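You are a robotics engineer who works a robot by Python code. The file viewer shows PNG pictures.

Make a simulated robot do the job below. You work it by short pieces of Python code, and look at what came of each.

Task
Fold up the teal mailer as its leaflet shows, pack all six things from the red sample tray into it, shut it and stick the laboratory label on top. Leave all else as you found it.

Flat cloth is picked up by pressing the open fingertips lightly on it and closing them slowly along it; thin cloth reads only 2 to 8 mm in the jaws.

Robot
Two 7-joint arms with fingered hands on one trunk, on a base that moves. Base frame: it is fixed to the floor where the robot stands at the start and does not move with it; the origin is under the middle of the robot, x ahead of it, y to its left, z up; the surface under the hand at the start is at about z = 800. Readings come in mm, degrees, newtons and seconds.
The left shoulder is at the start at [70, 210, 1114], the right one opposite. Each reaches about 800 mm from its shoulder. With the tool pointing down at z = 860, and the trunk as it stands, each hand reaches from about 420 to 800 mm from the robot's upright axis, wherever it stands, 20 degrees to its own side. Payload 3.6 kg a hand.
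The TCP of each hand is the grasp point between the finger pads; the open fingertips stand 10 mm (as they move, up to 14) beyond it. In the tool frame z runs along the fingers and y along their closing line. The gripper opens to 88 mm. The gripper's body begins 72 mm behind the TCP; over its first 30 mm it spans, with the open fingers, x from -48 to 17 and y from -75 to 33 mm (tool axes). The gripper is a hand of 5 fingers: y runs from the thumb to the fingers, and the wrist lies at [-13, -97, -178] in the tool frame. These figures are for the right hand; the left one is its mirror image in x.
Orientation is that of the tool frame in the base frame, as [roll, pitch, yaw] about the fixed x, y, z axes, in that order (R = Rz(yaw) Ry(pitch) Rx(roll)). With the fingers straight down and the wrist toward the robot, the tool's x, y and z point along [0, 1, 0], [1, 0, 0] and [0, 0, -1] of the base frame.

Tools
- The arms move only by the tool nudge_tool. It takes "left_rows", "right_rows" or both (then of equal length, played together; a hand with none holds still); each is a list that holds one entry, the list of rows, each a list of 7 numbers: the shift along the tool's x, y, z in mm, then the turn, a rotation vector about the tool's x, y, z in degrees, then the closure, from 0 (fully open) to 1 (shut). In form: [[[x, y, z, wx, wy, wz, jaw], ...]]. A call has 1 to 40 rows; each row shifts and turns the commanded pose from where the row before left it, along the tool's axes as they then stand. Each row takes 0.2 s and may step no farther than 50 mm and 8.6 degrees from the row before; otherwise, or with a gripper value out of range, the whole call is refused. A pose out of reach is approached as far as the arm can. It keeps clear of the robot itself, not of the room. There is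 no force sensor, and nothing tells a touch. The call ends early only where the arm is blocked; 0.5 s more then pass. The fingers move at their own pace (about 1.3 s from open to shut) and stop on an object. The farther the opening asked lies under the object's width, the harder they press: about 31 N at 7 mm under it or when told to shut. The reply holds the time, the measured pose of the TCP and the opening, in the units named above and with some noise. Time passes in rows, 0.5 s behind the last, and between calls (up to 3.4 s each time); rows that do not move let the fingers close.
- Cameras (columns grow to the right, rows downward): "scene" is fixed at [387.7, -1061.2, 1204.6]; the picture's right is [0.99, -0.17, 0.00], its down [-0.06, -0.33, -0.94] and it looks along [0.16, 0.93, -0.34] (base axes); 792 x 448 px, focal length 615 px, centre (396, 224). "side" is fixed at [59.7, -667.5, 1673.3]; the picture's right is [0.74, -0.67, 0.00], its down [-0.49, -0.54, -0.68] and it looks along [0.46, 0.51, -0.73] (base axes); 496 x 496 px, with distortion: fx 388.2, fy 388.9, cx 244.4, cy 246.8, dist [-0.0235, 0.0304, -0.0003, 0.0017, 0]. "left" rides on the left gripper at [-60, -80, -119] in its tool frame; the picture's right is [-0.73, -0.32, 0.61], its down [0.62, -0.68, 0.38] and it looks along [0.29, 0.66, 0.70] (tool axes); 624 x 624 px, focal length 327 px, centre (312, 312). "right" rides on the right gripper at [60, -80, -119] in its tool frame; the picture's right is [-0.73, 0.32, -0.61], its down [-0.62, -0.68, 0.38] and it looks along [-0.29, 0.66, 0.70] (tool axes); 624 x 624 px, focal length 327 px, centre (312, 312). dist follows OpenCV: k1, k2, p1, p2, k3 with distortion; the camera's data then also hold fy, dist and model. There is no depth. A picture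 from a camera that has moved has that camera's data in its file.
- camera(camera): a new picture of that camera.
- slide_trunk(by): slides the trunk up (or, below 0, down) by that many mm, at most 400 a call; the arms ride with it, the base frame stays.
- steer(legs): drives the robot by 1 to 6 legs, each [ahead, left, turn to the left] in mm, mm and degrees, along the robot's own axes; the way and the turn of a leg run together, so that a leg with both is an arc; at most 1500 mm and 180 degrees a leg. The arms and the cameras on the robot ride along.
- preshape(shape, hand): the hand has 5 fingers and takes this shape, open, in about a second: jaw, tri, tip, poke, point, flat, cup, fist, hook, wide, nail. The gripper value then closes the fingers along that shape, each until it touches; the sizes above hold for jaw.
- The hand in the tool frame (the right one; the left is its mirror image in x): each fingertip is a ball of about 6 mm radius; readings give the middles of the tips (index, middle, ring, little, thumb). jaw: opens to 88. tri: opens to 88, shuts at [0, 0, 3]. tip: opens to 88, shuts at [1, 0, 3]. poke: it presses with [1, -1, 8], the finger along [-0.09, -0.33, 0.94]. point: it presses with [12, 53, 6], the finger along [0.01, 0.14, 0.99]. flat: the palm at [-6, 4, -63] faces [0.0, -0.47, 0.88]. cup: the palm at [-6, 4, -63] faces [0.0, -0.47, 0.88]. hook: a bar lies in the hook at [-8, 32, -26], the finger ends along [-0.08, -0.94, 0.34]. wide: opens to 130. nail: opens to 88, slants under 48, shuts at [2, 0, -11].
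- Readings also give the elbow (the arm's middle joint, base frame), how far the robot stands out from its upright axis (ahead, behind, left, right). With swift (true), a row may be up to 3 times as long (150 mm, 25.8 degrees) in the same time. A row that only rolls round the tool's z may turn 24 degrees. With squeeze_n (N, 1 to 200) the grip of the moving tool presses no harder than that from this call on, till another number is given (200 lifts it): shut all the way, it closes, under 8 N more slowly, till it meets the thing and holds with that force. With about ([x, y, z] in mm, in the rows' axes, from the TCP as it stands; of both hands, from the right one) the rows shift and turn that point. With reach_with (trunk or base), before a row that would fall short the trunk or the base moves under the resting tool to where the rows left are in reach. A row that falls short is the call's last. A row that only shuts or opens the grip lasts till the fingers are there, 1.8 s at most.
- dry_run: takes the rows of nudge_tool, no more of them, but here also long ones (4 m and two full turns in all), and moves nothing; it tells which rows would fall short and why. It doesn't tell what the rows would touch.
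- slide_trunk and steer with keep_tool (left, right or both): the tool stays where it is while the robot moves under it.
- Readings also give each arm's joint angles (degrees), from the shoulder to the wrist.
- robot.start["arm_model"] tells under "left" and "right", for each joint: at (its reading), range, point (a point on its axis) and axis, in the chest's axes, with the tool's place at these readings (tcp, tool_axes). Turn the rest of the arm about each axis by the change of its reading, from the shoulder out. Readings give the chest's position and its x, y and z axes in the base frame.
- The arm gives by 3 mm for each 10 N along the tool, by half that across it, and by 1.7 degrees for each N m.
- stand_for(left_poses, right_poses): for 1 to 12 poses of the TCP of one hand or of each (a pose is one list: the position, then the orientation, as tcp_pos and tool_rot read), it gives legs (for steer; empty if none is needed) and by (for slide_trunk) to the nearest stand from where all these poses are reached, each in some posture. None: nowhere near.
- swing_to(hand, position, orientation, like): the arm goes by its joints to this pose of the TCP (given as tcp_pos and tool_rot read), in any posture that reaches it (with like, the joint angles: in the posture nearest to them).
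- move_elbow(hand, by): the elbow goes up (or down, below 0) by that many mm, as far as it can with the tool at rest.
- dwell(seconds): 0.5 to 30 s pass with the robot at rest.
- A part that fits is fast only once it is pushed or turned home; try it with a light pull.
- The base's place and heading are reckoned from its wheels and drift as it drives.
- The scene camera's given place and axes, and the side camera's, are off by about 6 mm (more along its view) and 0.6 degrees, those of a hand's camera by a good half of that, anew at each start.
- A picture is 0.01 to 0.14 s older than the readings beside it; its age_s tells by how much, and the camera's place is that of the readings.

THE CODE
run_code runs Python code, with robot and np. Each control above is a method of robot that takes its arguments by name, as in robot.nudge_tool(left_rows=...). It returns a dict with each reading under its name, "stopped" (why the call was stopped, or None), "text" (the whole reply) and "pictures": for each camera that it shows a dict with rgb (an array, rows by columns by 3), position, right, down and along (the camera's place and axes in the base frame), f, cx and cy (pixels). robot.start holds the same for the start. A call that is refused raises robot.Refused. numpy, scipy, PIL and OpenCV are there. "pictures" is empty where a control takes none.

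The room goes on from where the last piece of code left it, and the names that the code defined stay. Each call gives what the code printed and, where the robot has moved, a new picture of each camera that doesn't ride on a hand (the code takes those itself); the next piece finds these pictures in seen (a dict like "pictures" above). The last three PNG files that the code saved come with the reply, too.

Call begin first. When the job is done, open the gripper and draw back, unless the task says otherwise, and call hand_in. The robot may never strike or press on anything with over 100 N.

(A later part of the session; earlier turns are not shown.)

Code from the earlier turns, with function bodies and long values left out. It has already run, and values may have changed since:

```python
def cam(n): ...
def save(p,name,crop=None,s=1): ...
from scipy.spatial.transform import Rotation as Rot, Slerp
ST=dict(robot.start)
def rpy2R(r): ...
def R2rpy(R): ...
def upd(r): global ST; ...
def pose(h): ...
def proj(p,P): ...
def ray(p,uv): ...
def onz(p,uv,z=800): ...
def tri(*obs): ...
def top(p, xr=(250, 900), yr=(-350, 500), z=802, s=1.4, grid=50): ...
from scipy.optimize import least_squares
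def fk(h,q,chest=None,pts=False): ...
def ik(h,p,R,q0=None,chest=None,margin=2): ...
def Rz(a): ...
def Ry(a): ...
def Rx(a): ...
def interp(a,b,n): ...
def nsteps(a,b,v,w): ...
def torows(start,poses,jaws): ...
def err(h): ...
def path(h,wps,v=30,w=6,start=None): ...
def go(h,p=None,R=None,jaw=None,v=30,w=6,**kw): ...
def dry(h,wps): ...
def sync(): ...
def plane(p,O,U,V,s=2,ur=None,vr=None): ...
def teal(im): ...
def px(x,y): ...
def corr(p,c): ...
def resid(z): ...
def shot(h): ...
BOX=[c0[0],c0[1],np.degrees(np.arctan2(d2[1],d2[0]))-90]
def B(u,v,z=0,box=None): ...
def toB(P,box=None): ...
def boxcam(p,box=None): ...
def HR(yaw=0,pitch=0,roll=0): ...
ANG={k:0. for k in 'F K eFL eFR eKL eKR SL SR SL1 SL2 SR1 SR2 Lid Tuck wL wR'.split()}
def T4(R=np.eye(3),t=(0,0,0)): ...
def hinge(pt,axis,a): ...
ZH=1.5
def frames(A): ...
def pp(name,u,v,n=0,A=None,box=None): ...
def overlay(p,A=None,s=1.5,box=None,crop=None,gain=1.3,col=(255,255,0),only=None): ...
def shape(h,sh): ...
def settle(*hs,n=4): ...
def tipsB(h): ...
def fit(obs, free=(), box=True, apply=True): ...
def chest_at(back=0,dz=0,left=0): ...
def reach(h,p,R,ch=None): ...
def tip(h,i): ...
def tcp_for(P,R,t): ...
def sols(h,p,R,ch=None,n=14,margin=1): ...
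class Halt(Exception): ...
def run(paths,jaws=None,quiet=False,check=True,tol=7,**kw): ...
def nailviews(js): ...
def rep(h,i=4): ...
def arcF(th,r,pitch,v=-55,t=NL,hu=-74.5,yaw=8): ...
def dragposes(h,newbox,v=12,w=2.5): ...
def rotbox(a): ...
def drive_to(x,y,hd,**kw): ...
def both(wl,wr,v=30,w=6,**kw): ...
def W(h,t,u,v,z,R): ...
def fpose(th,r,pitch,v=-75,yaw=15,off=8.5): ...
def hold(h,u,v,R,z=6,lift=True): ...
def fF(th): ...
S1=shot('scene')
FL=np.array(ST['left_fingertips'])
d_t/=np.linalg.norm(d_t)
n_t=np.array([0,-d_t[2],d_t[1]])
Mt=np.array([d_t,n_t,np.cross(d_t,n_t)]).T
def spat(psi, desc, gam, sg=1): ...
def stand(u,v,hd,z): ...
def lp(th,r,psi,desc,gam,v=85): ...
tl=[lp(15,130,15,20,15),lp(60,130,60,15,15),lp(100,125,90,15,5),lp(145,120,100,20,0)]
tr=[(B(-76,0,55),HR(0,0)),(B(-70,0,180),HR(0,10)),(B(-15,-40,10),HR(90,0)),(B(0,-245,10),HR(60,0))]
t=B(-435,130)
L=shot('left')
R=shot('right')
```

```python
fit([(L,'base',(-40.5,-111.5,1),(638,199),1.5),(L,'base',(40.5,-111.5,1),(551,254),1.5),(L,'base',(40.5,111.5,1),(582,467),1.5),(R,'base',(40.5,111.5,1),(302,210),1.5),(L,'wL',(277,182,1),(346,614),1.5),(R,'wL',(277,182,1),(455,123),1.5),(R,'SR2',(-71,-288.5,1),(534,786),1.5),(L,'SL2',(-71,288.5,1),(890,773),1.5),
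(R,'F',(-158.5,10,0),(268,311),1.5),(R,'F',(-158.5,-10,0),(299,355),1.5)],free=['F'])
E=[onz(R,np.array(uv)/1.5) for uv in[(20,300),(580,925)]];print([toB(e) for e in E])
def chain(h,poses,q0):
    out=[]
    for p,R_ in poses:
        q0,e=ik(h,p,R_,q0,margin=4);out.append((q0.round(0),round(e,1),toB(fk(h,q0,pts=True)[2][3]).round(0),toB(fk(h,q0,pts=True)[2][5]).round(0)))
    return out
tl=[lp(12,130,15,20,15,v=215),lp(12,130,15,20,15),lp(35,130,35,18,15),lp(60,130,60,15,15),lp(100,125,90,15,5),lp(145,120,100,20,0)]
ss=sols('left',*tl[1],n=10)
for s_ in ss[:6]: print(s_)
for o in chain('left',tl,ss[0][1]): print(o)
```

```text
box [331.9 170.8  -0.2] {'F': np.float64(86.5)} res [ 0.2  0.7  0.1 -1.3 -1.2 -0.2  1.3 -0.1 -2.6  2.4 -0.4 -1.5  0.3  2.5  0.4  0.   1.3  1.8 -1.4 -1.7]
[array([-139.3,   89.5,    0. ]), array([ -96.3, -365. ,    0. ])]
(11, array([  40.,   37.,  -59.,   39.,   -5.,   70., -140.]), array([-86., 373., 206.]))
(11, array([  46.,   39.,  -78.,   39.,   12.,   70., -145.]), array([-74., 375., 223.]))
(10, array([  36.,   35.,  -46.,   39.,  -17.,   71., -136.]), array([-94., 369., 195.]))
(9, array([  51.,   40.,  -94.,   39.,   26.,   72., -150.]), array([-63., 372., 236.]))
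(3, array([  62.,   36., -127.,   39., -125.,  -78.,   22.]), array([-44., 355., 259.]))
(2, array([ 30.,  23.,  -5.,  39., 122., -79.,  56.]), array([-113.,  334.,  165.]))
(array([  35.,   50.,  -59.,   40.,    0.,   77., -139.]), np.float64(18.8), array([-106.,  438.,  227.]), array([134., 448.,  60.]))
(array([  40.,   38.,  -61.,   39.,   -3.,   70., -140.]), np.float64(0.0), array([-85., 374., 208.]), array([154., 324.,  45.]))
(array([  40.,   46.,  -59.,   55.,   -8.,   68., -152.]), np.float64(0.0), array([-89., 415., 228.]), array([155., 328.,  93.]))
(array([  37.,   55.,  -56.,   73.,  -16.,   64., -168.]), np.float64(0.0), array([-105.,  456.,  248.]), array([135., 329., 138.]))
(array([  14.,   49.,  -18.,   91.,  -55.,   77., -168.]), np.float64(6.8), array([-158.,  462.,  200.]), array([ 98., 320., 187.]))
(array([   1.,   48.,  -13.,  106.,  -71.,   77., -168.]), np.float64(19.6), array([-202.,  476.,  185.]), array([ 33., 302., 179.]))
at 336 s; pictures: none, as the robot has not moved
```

```python
def cee(psi,desc,gam,sg=1):
    z=np.array([0,-sg,0.]);y=np.array([0,0,-1.]);M=np.array([np.cross(y,z),y,z]).T
    return Rz(BOX[2]+gam*sg)@Rx(desc*sg)@Ry(-psi)@M
FJ=np.array([8.7,38,3.])
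def cp(th,psi,desc,gam,v=135,r=150,lid=None,off=8):
    lid=min(th,41)*.45 if lid is None else lid
    P=pp('Lid',77+r,v,-off,A={'K':th,'Lid':lid});R=cee(psi,desc,gam);return tcp_for(P,R,FJ),R
for gam in (0,15):
  tl=[cp(10,15,12,gam,v=215),cp(10,15,12,gam),cp(35,40,12,gam),cp(60,65,12,gam*.6),cp(100,90,12,0),cp(132,100,20,0)]
  ss=sols('left',*tl[1],n=12)
  print(gam,[(s_[0],s_[1]) for s_ in ss[:12:2]])
  for o in chain('left',tl,ss[0][1]): print(o)
```

```text
0 [(42, array([ 69.,  50., -95.,  64., -48.,  39., -93.])), (41, array([ 68.,  50., -94.,  64., -49.,  40., -92.])), (38, array([ 62.,  50., -82.,  64., -58.,  43., -88.])), (31, array([ 69.,  50., -96.,  64., 133., -39.,  87.])), (30, array([ 49.,  47., -59.,  64., 104., -51.,  96.])), (24, array([ 44.,  44., -46.,  64.,  95., -57.,  98.]))]
(array([  65.,   57.,  -91.,   61.,  -43.,   46., -103.]), np.float64(0.0), array([-63., 447., 316.]), array([187., 365., 189.]))
(array([ 69.,  50., -96.,  64., -48.,  39., -93.]), np.float64(0.0), array([-44., 413., 315.]), array([187., 285., 189.]))
(array([  77.,   66., -103.,   96.,  -73.,   16.,  -83.]), np.float64(0.0), array([-80., 482., 355.]), array([104., 291., 232.]))
(array([ 100.,   73., -136.,  116.,  -48.,  -15., -127.]), np.float64(0.0), array([-104.,  509.,  394.]), array([ 16., 301., 227.]))
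(array([  89.,   79., -142.,  130.,  -74.,  -41., -140.]), np.float64(0.0), array([-133.,  531.,  371.]), array([-97., 313., 180.]))
(array([  74.,   74., -143.,  132.,  -79.,  -55., -158.]), np.float64(0.0), array([-122.,  519.,  345.]), array([-165.,  314.,  139.]))
15 [(54, array([ 64.,  55., -90.,  77., -75.,  27., -57.])), (44, array([  73.,   54., -103.,   77.,  -65.,   23.,  -61.])), (39, array([  76.,   54., -108.,   77.,  -60.,   21.,  -64.])), (38, array([  77.,   54., -109.,   77.,  -59.,   20.,  -65.])), (30, array([  81.,   53., -117.,   77.,  -49.,   18.,  -71.])), (9, array([  93.,   47., -138.,   77.,   -5.,   13., -104.]))]
(array([ 58.,  63., -82.,  76., -63.,  32., -75.]), np.float64(0.0), array([-86., 474., 311.]), array([149., 350., 189.]))
(array([ 64.,  55., -89.,  77., -75.,  28., -57.]), np.float64(0.0), array([-59., 437., 308.]), array([149., 270., 189.]))
(array([  50.,   66.,  -70.,  105., -133.,   28.,  -24.]), np.float64(0.0), array([-102.,  489.,  307.]), array([ 67., 262., 232.]))
(array([  11.,   67.,  -33.,  121., -160.,   25.,  -33.]), np.float64(0.0), array([-167.,  522.,  269.]), array([ -8., 279., 227.]))
(array([ -30.,   55.,   -4.,  130., -160.,    5.,  -74.]), np.float64(0.0), array([-281.,  535.,  227.]), array([-97., 313., 180.]))
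(array([ -42.,   47.,   -4.,  132., -160.,   -1., -100.]), np.float64(0.0), array([-346.,  530.,  220.]), array([-165.,  314.,  140.]))
at 336 s; pictures: none, as the robot has not moved
```

```python
shape('left','jaw');go('left',jaw=.25,quiet=True);FJ=tip('left',1);print(ST['left_fingertips'])
def cw(u,v,z,R): return tcp_for(B(u,v,z),R,FJ),R
wps=[(B(120,270,150),HR(-30,0)),(B(150,250,160),cee(80,35,0)),cw(215,225,120,cee(5,12,5))]
r=dry('left',wps)
run({'left':path('left',wps)})
L=shot('left');save(overlay(L),'l.png')
```

```text
[[-5.5, 39.7, 4.0], [9.1, 38.9, 3.6], [23.9, 39.2, 0.4], [35.6, 40.8, -12.5], [0.2, -39.3, 4.0]]
every row is in reach
left fingertips at the last pose, as now bent (base frame): [[562.0, 395.0, 921.0], [548.0, 395.0, 920.0], [533.0, 398.0, 918.0], [519.0, 409.0, 920.0], [551.0, 379.0, 997.0]]
left B [220.9 221.2 158.1] err [-0.2  0.3 -1.3] [-0.3 -0.1 -0.1] gap 66.1 q [ 74.  67. -88.  74. 128. -55. 102.]
at 346 s; pictures: scene, side, l.png
```

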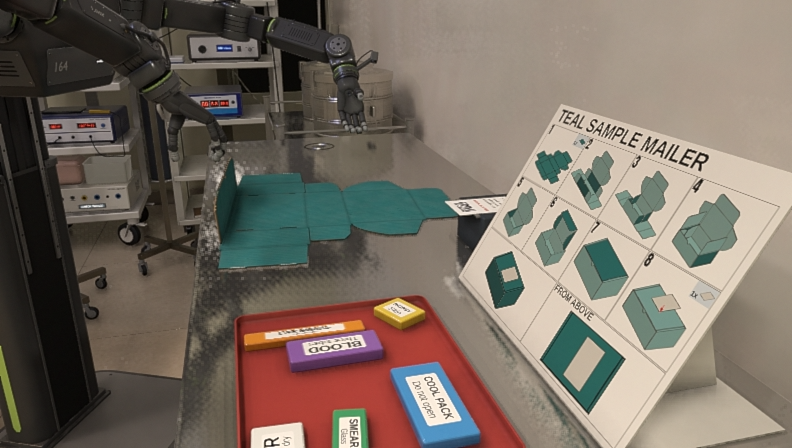

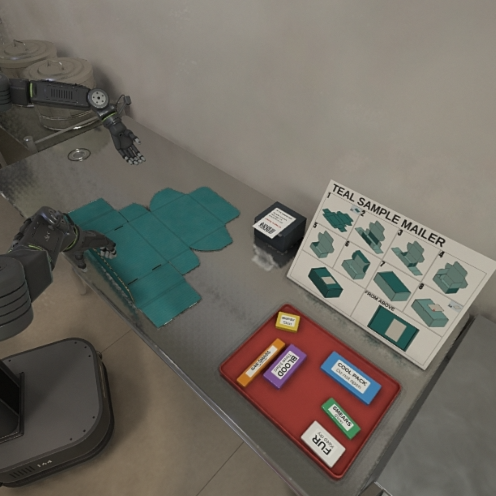

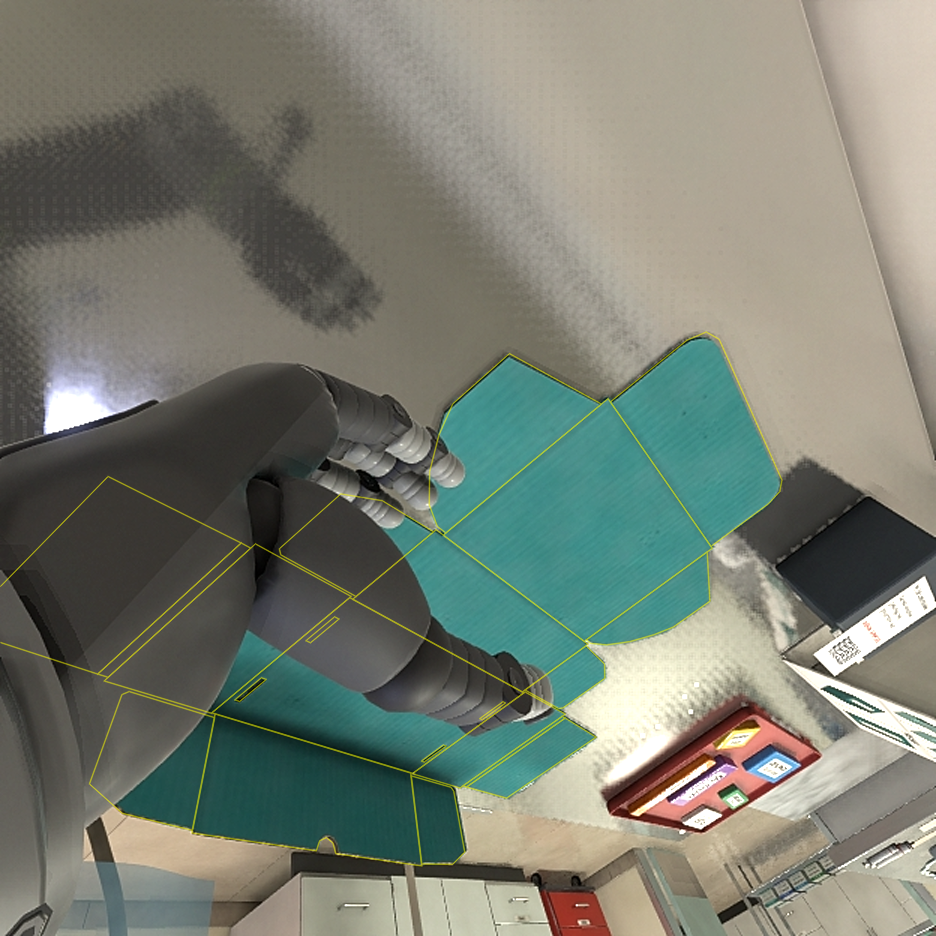

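```python
go('right',B(-78,0,125),HR(0,5))
go('right',B(-78,0,55),HR(0,0),v=15)
go('right',jaw=1,squeeze_n=25)
def tiltpose(phi):
    R=Ry(phi);p=np.array([388,0,0.])+R@(np.array([-78,0,55.])-[388,0,0]);return B(*p),HR(0,phi*.8)
run({'right':[tiltpose(f) for f in np.arange(1,19.1,1)]})
go('left',*cw(215,215,32,cee(5,12,5)),v=15)
S1=shot('scene');save(S1,'a.png',(170,50,480,290),3.5)
L=shot('left');save(L,'l.png',s=1.3)
```

```text
right B [-77.1  -1.4 125.8] err [ 0.8 -1.4  0.8] [-0.2 -0.1 -0.3] gap 53.9 q [  98.   17. -115.  126.   48.  -71.  102.]
right B [-78.   -1.3  54.5] err [-0.1 -1.3 -0.5] [ 0.   0.1 -0.1] gap 53.9 q [  88.   14. -123.  122.   29.  -71.  109.]
right B [-78.2  -1.4  54.5] err [-0.3 -1.4 -0.5] [ 0.   0.1 -0.1] gap 0.3 q [  88.   14. -123.  122.   29.  -71.  109.]
right B [-34.7   1.  203. ] err [ 0.1  1.  -0.7] [0.  0.1 0. ] gap 0.3 q [ 106.   16. -106.  111.   79.  -69.   79.]
left B [219.4 210.7  69.8] err [-1.6 -0.1 -1.6] [-0.4 -0.2  0. ] gap 66.1 q [ 66.  60. -91.  65. 134. -48.  92.]
at 357 s; pictures: scene, side, a.png, l.png
```

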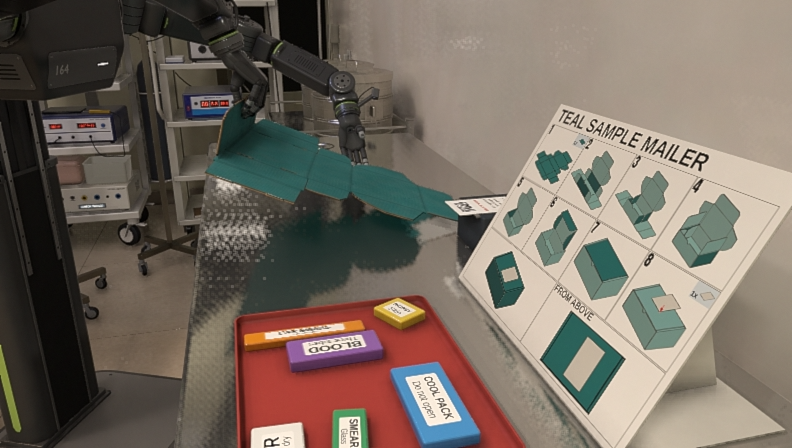

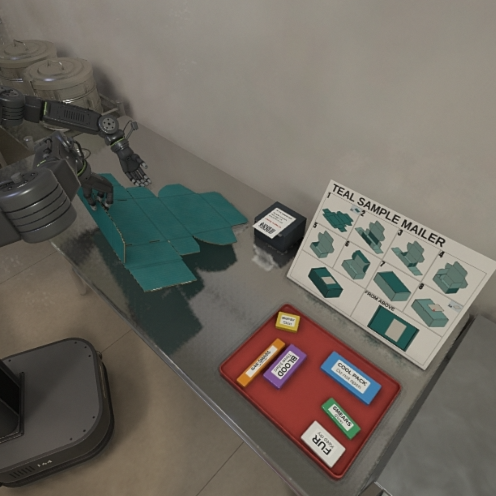

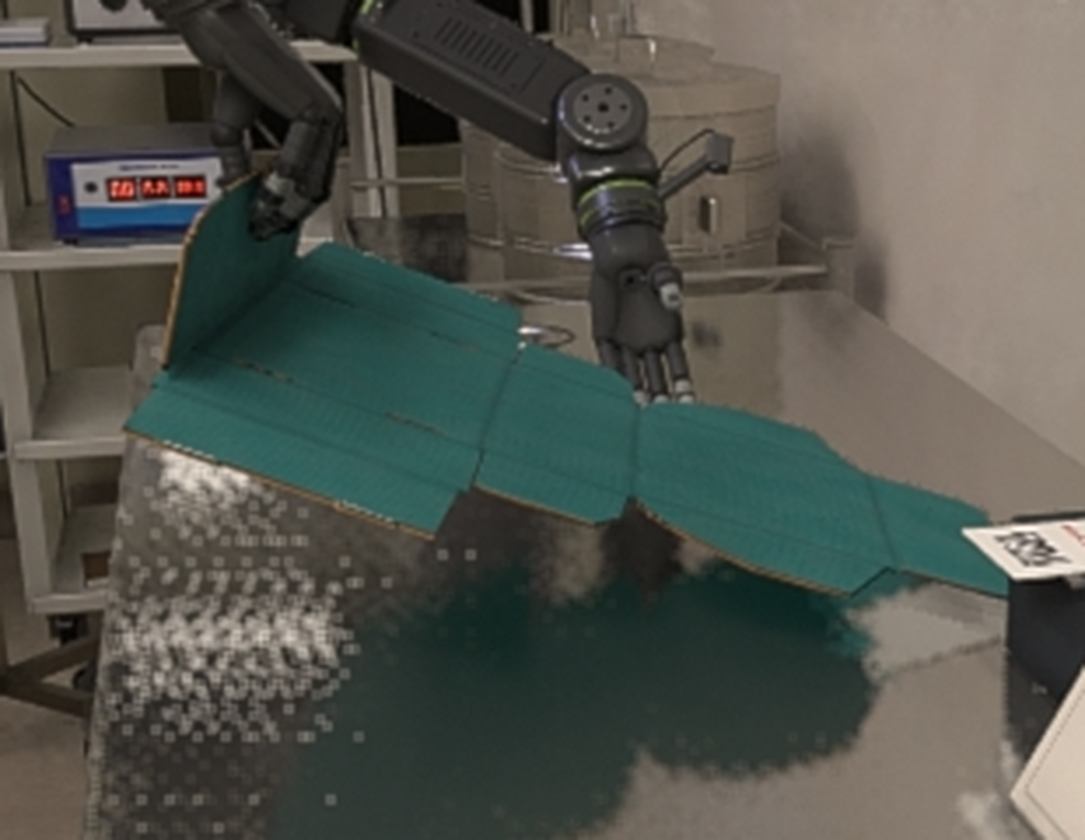

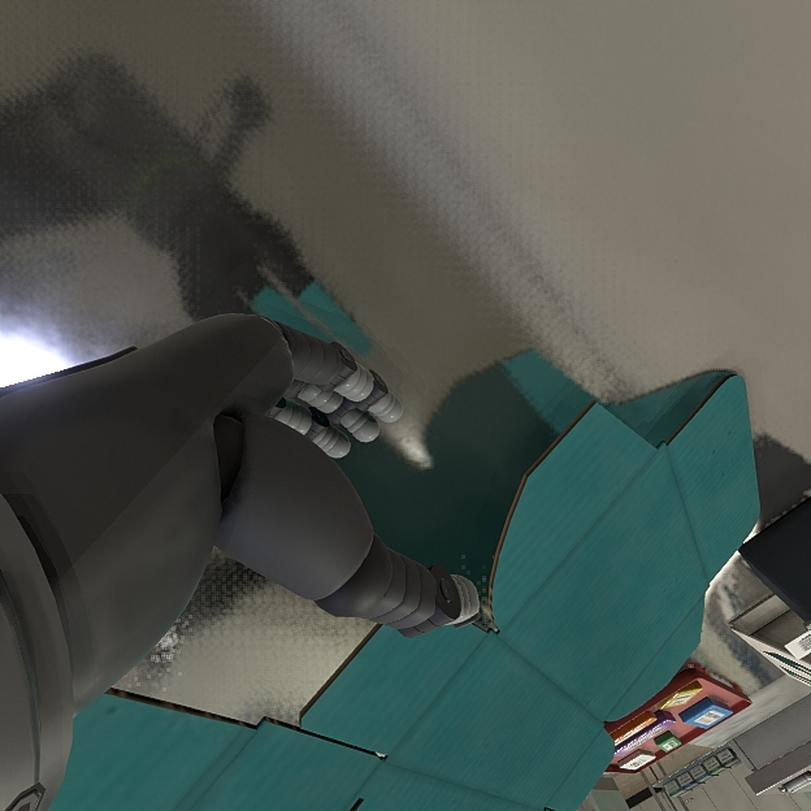

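```python
def fit6(obs,free=(),x0=None):
    def P(z,n,uv):
        M=frames({**ANG,**dict(zip(free,z[6:]))})[n];q=(M@np.array([uv[0],uv[1],ZH+(uv[2] if len(uv)>2 else 0),1]))[:3]
        return Rot.from_rotvec(np.radians(z[3:6])).as_matrix()@q+z[:3]
    f=lambda z:np.concatenate([proj(p,B(*P(z,n,uv)))-np.array(x)/s for p,n,uv,x,s in obs])
    s=least_squares(f,np.r_[np.zeros(6) if x0 is None else x0,[ANG[k] for k in free]]);print(s.x,s.fun)
    return lambda n,*uv:P(s.x,n,uv)
g=fit6([(L,'wL',(277,182,1),(596,402),1.3),(L,'wL',(232,182,1),(527,474),1.3),(L,'Lid',(308.5,106,1),(664,445),1.3),(L,'Lid',(161.5,108,1),(497,631),1.3),(L,'base',(79,116,1),(383,757),1.3),(L,'SL',(78.5,201,1),(263,720),1.3),(L,'Lid',(308.5,-106,1),(710,585),1.3)],x0=[0,0,120,0,19,0])
for uv in[(200,160),(215,173),(230,180),(200,130),(215,130),(235,130)]: print(uv,g('wL',*uv,-1.5))
print(tipsB('left'))
```

```text
[ 16.9 -12.3 113.9  -0.4  16.7  -5.7] [-2.5  0.8  3.3 -2.7 -0.3  0.7 -0.4  3.6 -0.  -2.4 -0.4  0.7  0.5 -0.7]
(200, 160) [222.9 127.2  53.2]
(215, 173) [238.4 138.7  48.6]
(230, 180) [253.4 144.2  44.2]
(200, 130) [220.   97.4  53.8]
(215, 130) [234.3  95.9  49.5]
(235, 130) [253.3  93.9  43.8]
[[227.3 216.2  31.7]
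 [213.5 214.6  30.3]
 [198.6 216.8  29.3]
 [185.9 228.9  29.3]
 [217.3 199.5 108.1]]
at 357 s; pictures: none, as the robot has not moved
```

```python
L0=L
go('left',*cw(228,150,29,cee(5,14,0)),v=10);print(tipsB('left'))
L=shot('left');save(L,'l.png',s=1.3)
```

```text
left B [233.7 143.3  67.3] err [ 0.  -0.6 -0.9] [-0.2 -0.   0. ] gap 66.1 q [ 69.  49. -92.  58. 130. -51.  95.]
[[241.9 149.6  29.4]
 [228.  149.3  28. ]
 [213.3 152.7  27.2]
 [201.8 165.9  27.8]
 [230.7 130.8 105.1]]
at 359 s; pictures: scene, side, l.png
```

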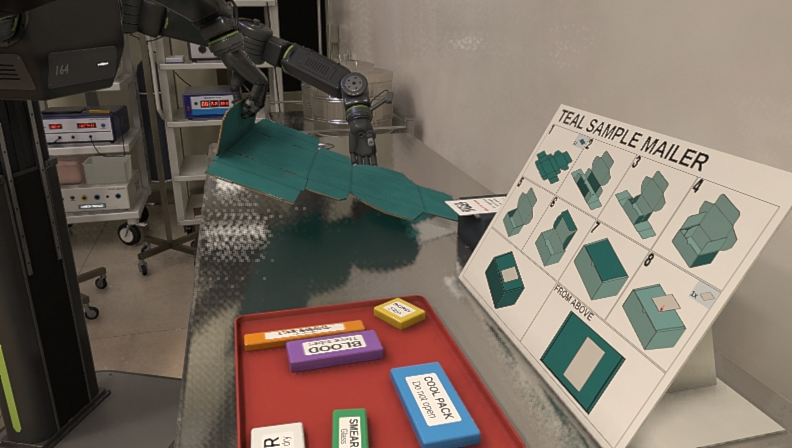

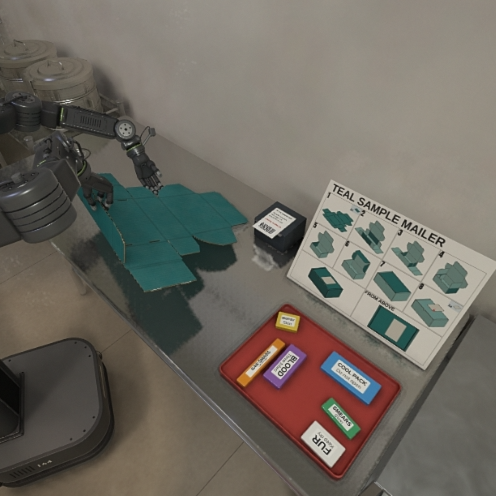

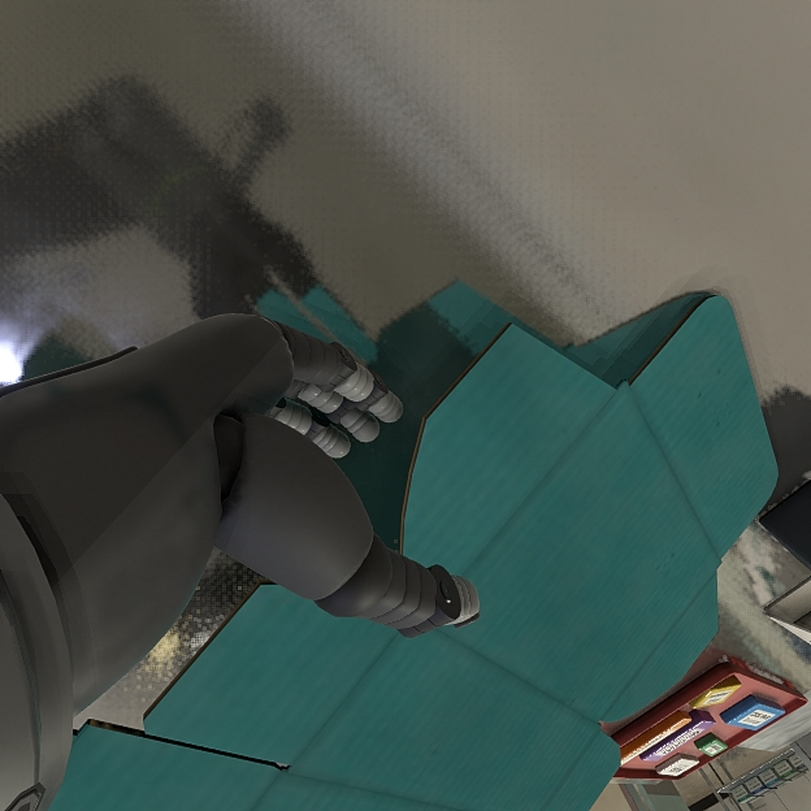

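```python
for a,b in[((527,474),(426,417)),((596,402),(512,324))]:
    X,e=tri((L0,np.array(a)/1.3),(L,np.array(b)/1.3));print(toB(X),e)
go('left',*cw(238,98,27,cee(5,14,-5)),v=8);print(tipsB('left'))
run({'right':[tiltpose(f) for f in np.arange(18,-.1,-1)]})
S1=shot('scene');L=shot('left')
save(S1,'a.png',(170,50,480,290),3.5);save(L,'l.png',s=1.3)
```

```text
[253.5 146.1  46.2] [0.061977939855749904, 0.06197793985583683]
[300.8 139.8  32.4] [0.033696065888402696, 0.03369606588849901]
left B [242.9  89.6  67. ] err [-0.2 -1.8  0.8] [-0.   0.3 -0.2] gap 66.1 q [ 70.  38. -90.  45. 129. -57.  90.]
[[251.4  95.2  29. ]
 [237.6  96.2  27.8]
 [223.3 101.   27.1]
 [213.  115.1  27.7]
 [239.   77.4 104.8]]
right B [-77.1   0.6  54.5] err [ 0.9  0.6 -0.5] [-0.1  0.   0. ] gap 0.3 q [  88.   14. -123.  122.   29.  -71.  110.]
at 365 s; pictures: scene, side, a.png, l.png
```

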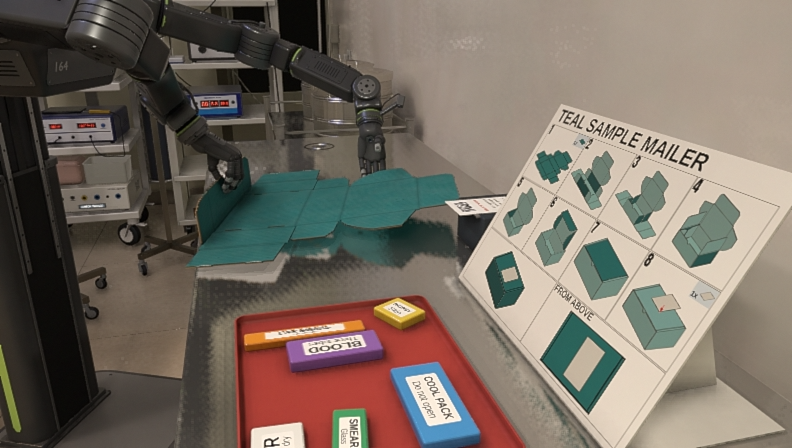

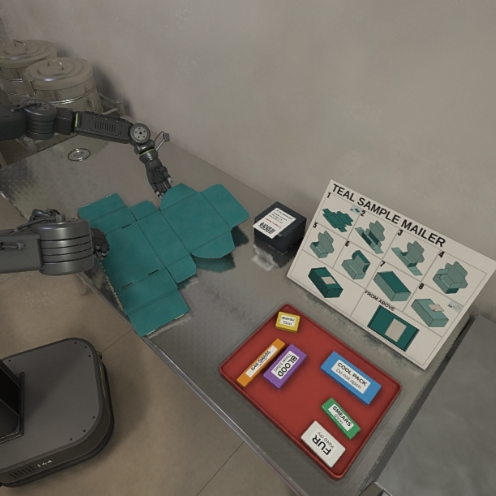

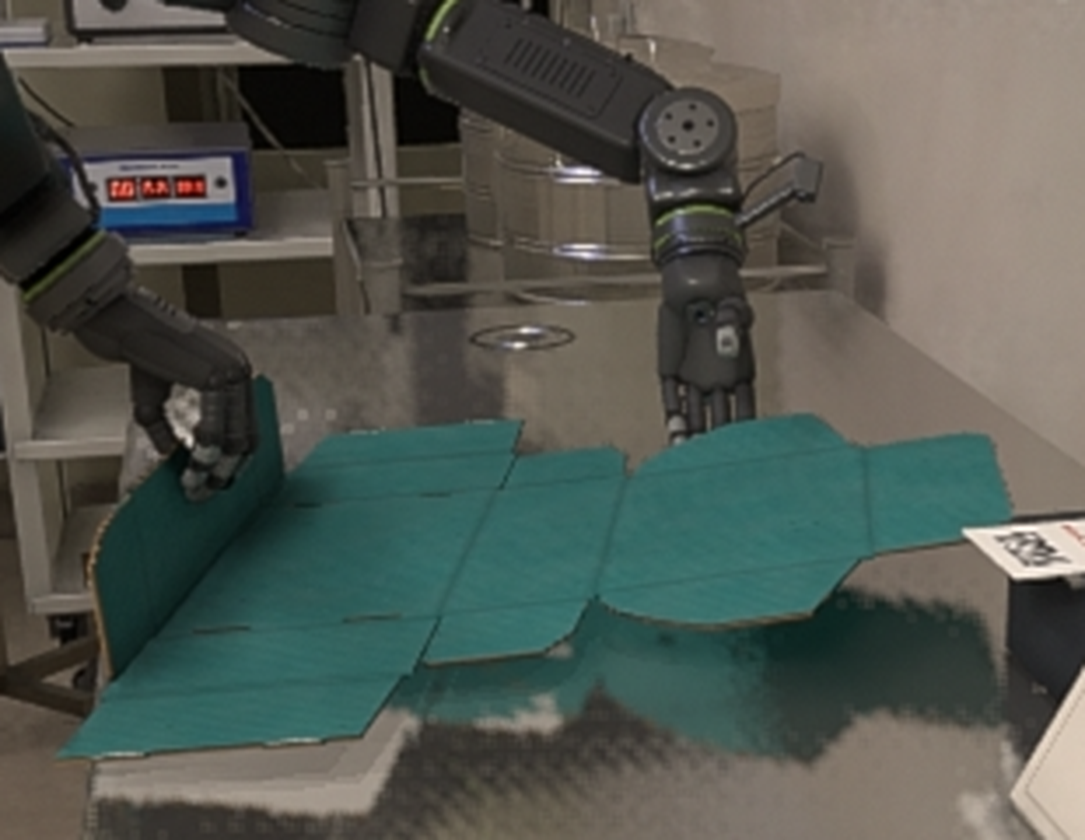

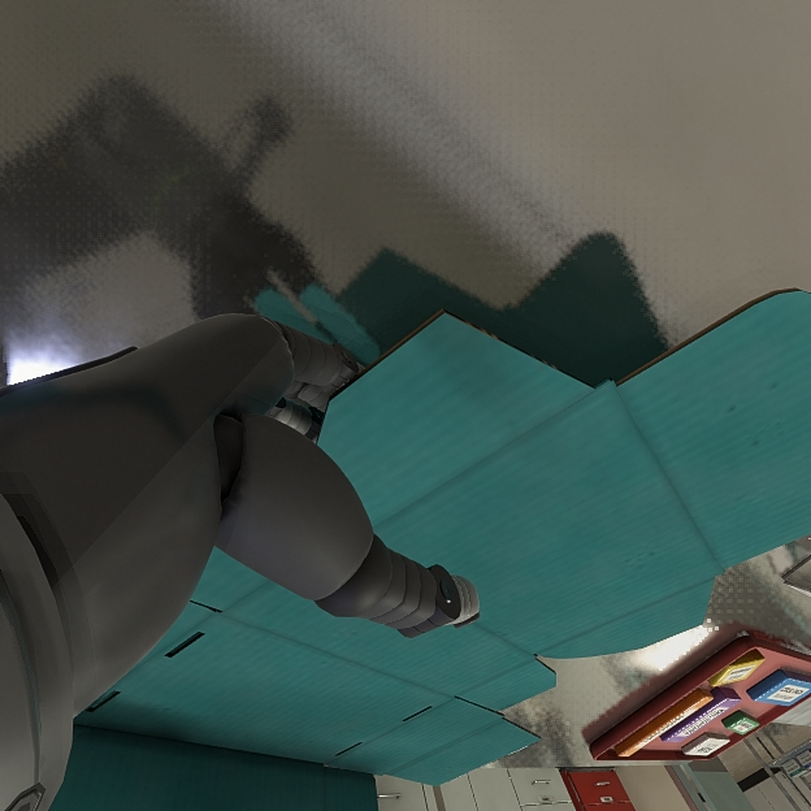

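```python
g=fit6([(L,'wL',(277,182,1),(446,313),1.3),(L,'wL',(232,182,1),(330,402),1.3),(L,'Lid',(308.5,106,1),(612,383),1.3),(L,'Lid',(308.5,-106,1),(723,570),1.3),(L,'Lid',(161.5,-108,1),(536,655),1.3),(L,'base',(40.5,111.5,1),(185,645),1.3),(L,'base',(-40.5,111.5,1),(103,701),1.3),(L,'base',(40.5,-111.5,1),(417,714),1.3),(L,'base',(-40.5,-111.5,1),(349,749),1.3)],x0=[0,0,10,0,-5,-10])
for n,uv in[('wL',(200,160)),('wL',(215,173)),('wL',(232,182)),('wL',(215,130)),('base',(-77,118)),('base',(-77,-118)),('base',(77,-118)),('base',(77,118))]: print(uv,g(n,*uv,-1.5))
print(tipsB('left'))
```

```text
[ -3.  -15.3   5.2   1.   -7.7  -9.4] [-5.5 -1.2  5.3 -7.4  0.4  6.3 -0.4  1.1 -0.2  1.4 -0.9  6.   1.6  1.4  0.4 -1.6  0.3 -4.9]
(200, 160) [218.4 109.6  36.1]
(215, 173) [235.2 120.   38.4]
(232, 182) [253.3 126.1  40.9]
(215, 130) [228.2  77.6  37.2]
(-77, 118) [-59.2 113.7  -1.7]
(-77, -118) [ -97.4 -119.    -8.2]
(77, -118) [  53.1 -144.4   12.1]
(77, 118) [91.4 88.4 18.7]
[[251.5  95.9  27.1]
 [237.2  97.7  26.6]
 [222.9 102.4  25.9]
 [212.5 116.6  26.5]
 [238.6  78.8 103.6]]
at 365 s; pictures: none, as the robot has not moved
```

```python
go('left',*cw(234,76,27,cee(5,12,-9)),v=5);print(tipsB('left'))
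go('right',jaw=.4,quiet=True)
go('right',B(-82,0,135),HR(0,5),v=15,quiet=True)
go('right',B(-20,-70,140),HR(70,0),jaw=0)
R=shot('right');L=shot('left');save(R,'r.png',s=1.5);save(L,'l.png',s=1.3)
```

```text
left B [238.6  71.   65.6] err [-0.3  0.5 -0.8] [-0.1  0.2  0.3] gap 66.8 q [ 69.  32. -89.  36. 133. -61.  83.]
[[247.5  75.2  27.8]
 [233.5  76.5  26.2]
 [219.5  82.1  25.3]
 [210.1  96.9  25.5]
 [234.1  60.4 103.8]]
right B [-21.8 -72.2 140.2] err [-1.8 -2.2  0.2] [0.1 0.1 0.1] gap 87.7 q [  96.   33. -113.  102.  114.  -37.  -37.]
at 373 s; pictures: scene, side, r.png, l.png
```

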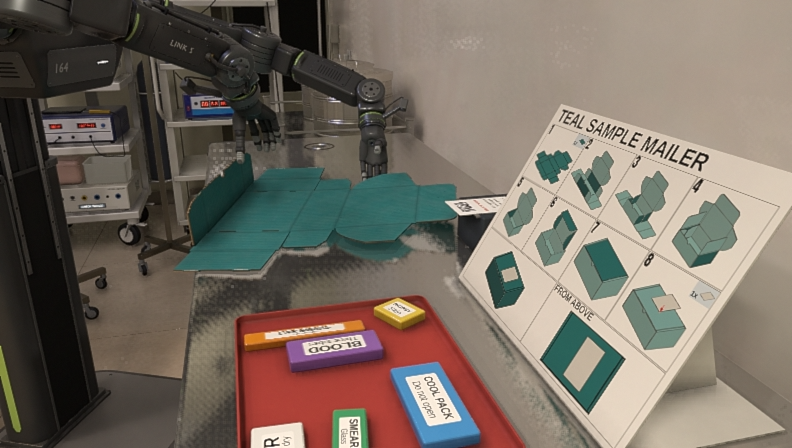

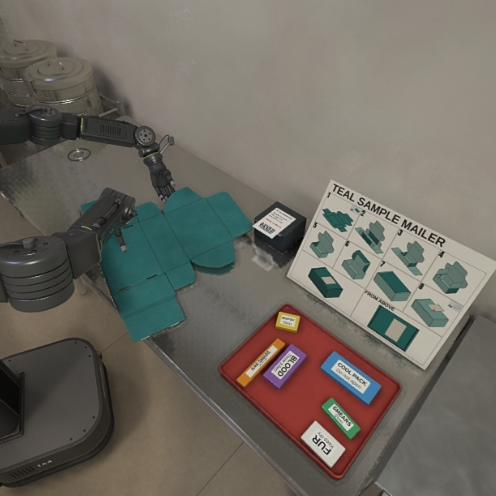

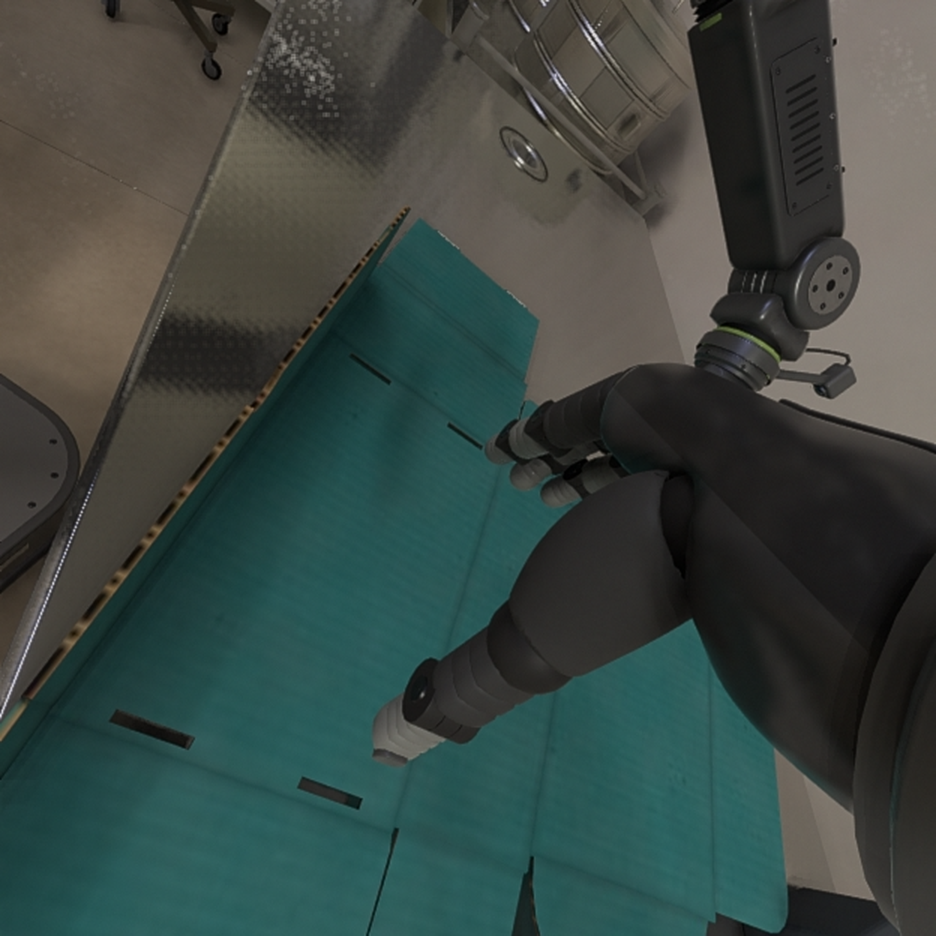

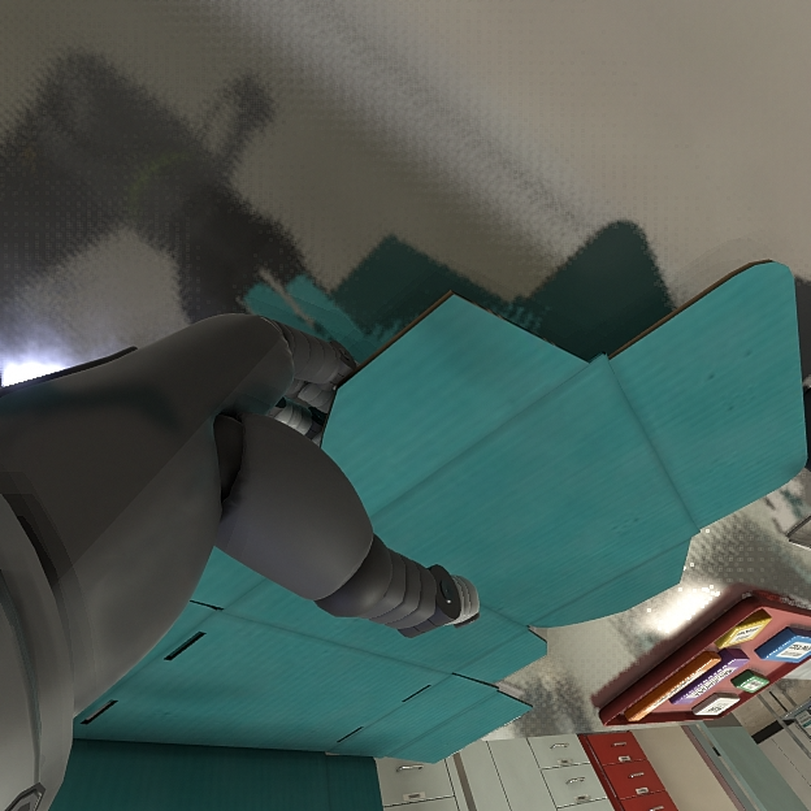

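```python
g=fit6([(R,'base',(-40.5,-111.5,1),(152,729),1.5),(R,'base',(40.5,-111.5,1),(330,793),1.5),(R,'base',(-40.5,111.5,1),(370,368),1.5),(R,'base',(79,-116,1),(396,830),1.5),(R,'Lid',(161.5,-108,1),(532,858),1.5),(R,'Lid',(308.5,-106,1),(716,914),1.5),
(L,'wL',(277,182,1),(452,292),1.3),(L,'Lid',(308.5,106,1),(606,356),1.3),(L,'Lid',(308.5,-106,1),(698,531),1.3),(L,'base',(40.5,111.5,1),(185,646),1.3),(L,'base',(-40.5,111.5,1),(98,712),1.3)],free=['K','Lid'],x0=[0,-20,10,0,-5,-13])
print(B(*g('Tuck',383,-98)),B(*g('Tuck',308,-104)),B(*g('wR',277,-182)),g('base',0,0))
print(onz(R,np.array((790,888))/1.5,880),onz(R,np.array((790,888))/1.5,870))
Dd=shot('side');save(Dd,'a.png',(170,150,330,310),5)
```

```text
[ -5.5 -21.3   4.9   3.5  -3.2 -13.    5.9  -5. ] [ 1.1  1.6 -1.5 -0.2 -0.7  2.4 -1.5 -1.2  2.  -0.3 -2.7  2.  -1.8 -4.6  2.   4.1 -0.   0.1 -1.   1.4  0.3  0.6]
[675.1 -34.2 830.6] [600.9 -22.8 825.3] [553.2 -91.4 818. ] [ -5.6 -21.3   6.4]
[597.3  -1.7 880. ] [618.2  -4.4 870. ]
at 373 s; pictures: a.png
```

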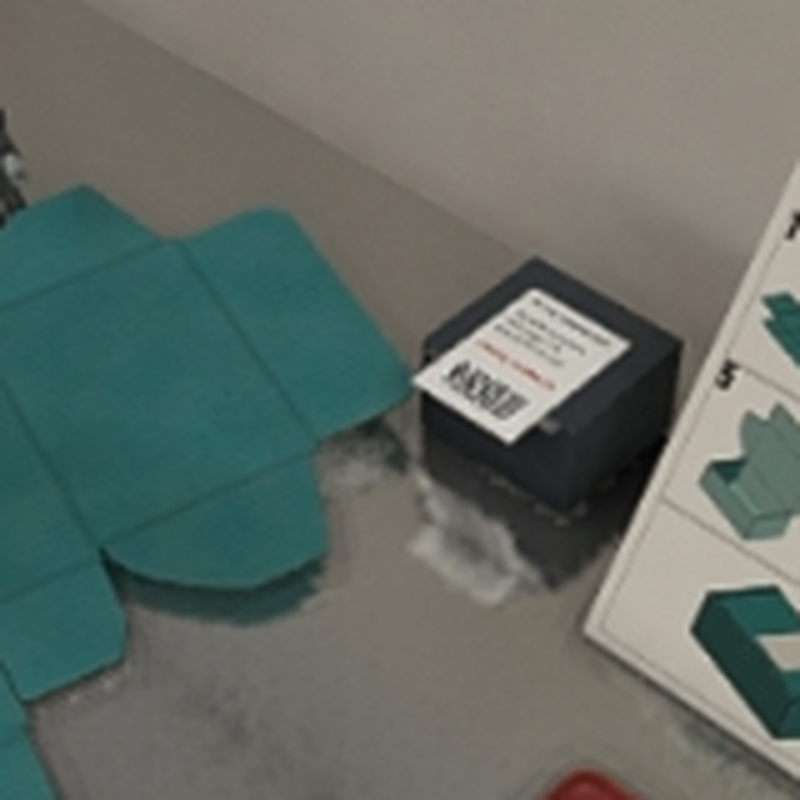

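```python
go('left',*cw(243,120,27,cee(5,12,-5)),v=5)
R=shot('right');L=shot('left')
BOX_old=list(BOX);c=B(0,-12);BOX[:]=[c[0],c[1],BOX[2]-6]
save(overlay(R),'r.png')
```

```text
left B [247.4 114.9  65.5] err [-0.8  0.  -0.9] [-0.4  0.2 -0.1] gap 65.3 q [ 68.  38. -88.  39. 133. -60.  84.]
at 376 s; pictures: scene, side, r.png
```

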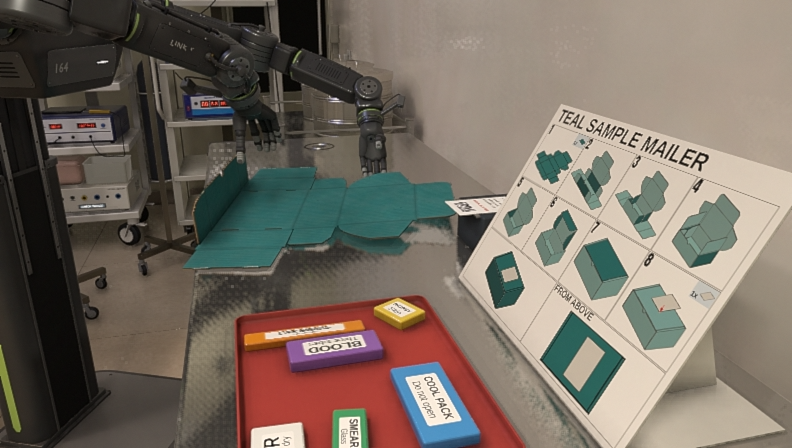

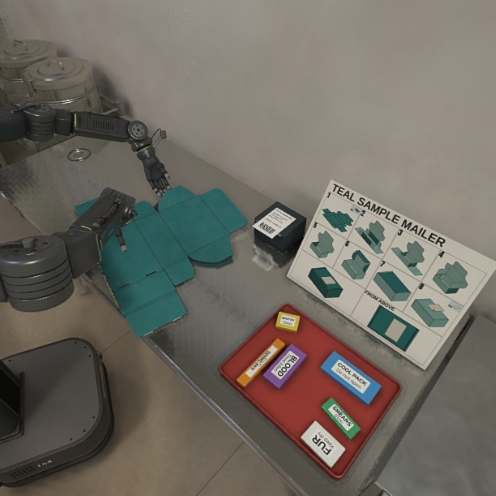

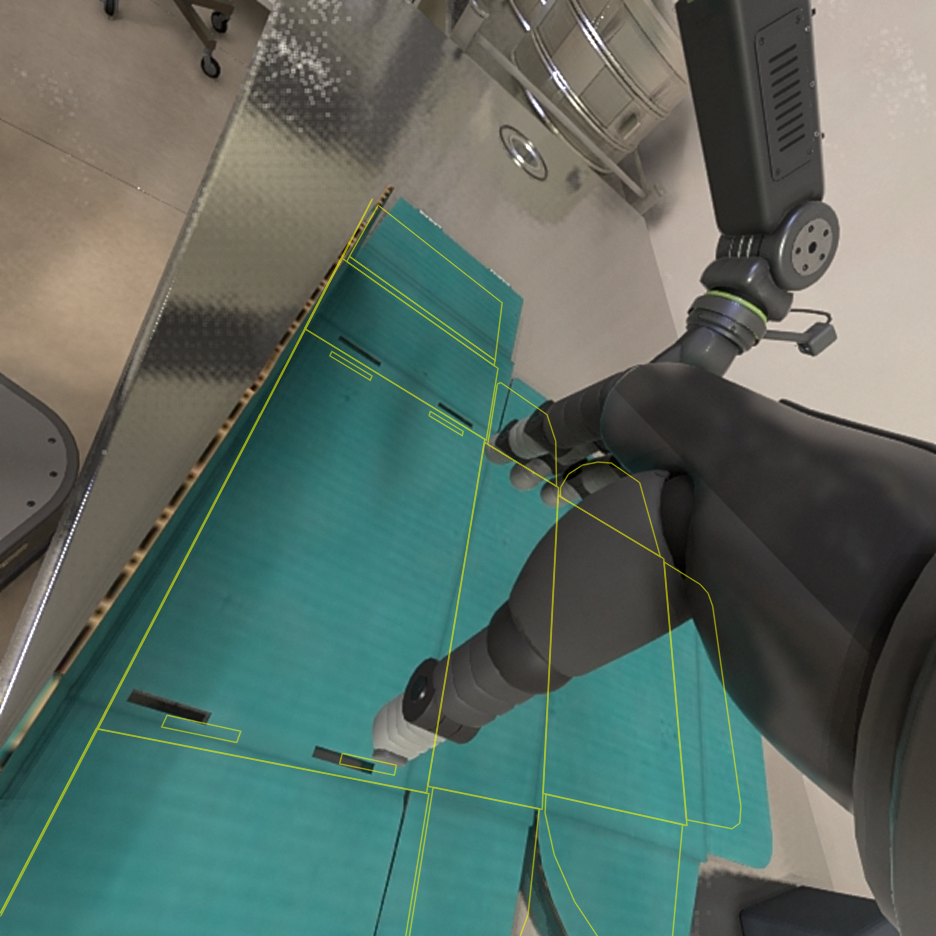

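```python
fit([(R,'base',(-40.5,-111.5,3),(169,706),1.5),(R,'base',(40.5,-111.5,6),(344,760),1.5),(R,'base',(-40.5,111.5,8),(360,351),1.5),(R,'base',(40.5,111.5,12),(455,414),1.5)])
go('right',B(0,-15,45),HR(90,0),squeeze_n=200)
go('right',B(0,-15,6),v=5,tol=10);print(tipsB('right'))
R=shot('right');L=shot('left');save(overlay(R,{'K':12}),'r.png');save(overlay(L,{'K':12}),'l.png')
```

```text
box [323.2 162.3 -10.2] {} res [ 0.4 -0.6 -0.1 -1.  -1.7  1.9 -0.4  1.5]
right B [ -1.5 -16.6  43.8] err [-1.7 -1.3 -1.2] [-0.   0.4  0.1] gap 87.7 q [  81.   22. -111.   88.  114.  -37.  -52.]
right B [  1.4 -15.8  10.9] err [ 1.3 -1.   4.9] [ 1.  -0.4 -0.1] gap 86.8 q [  78.   20. -112.   83.  115.  -35.  -57.]
[[ -3.3  34.    9.6]
 [ 10.2  33.    9.2]
 [ 24.2  34.3  11.8]
 [ 37.5  31.7  27.4]
 [  1.9 -66.1   8.7]]
at 380 s; pictures: scene, side, r.png, l.png
```

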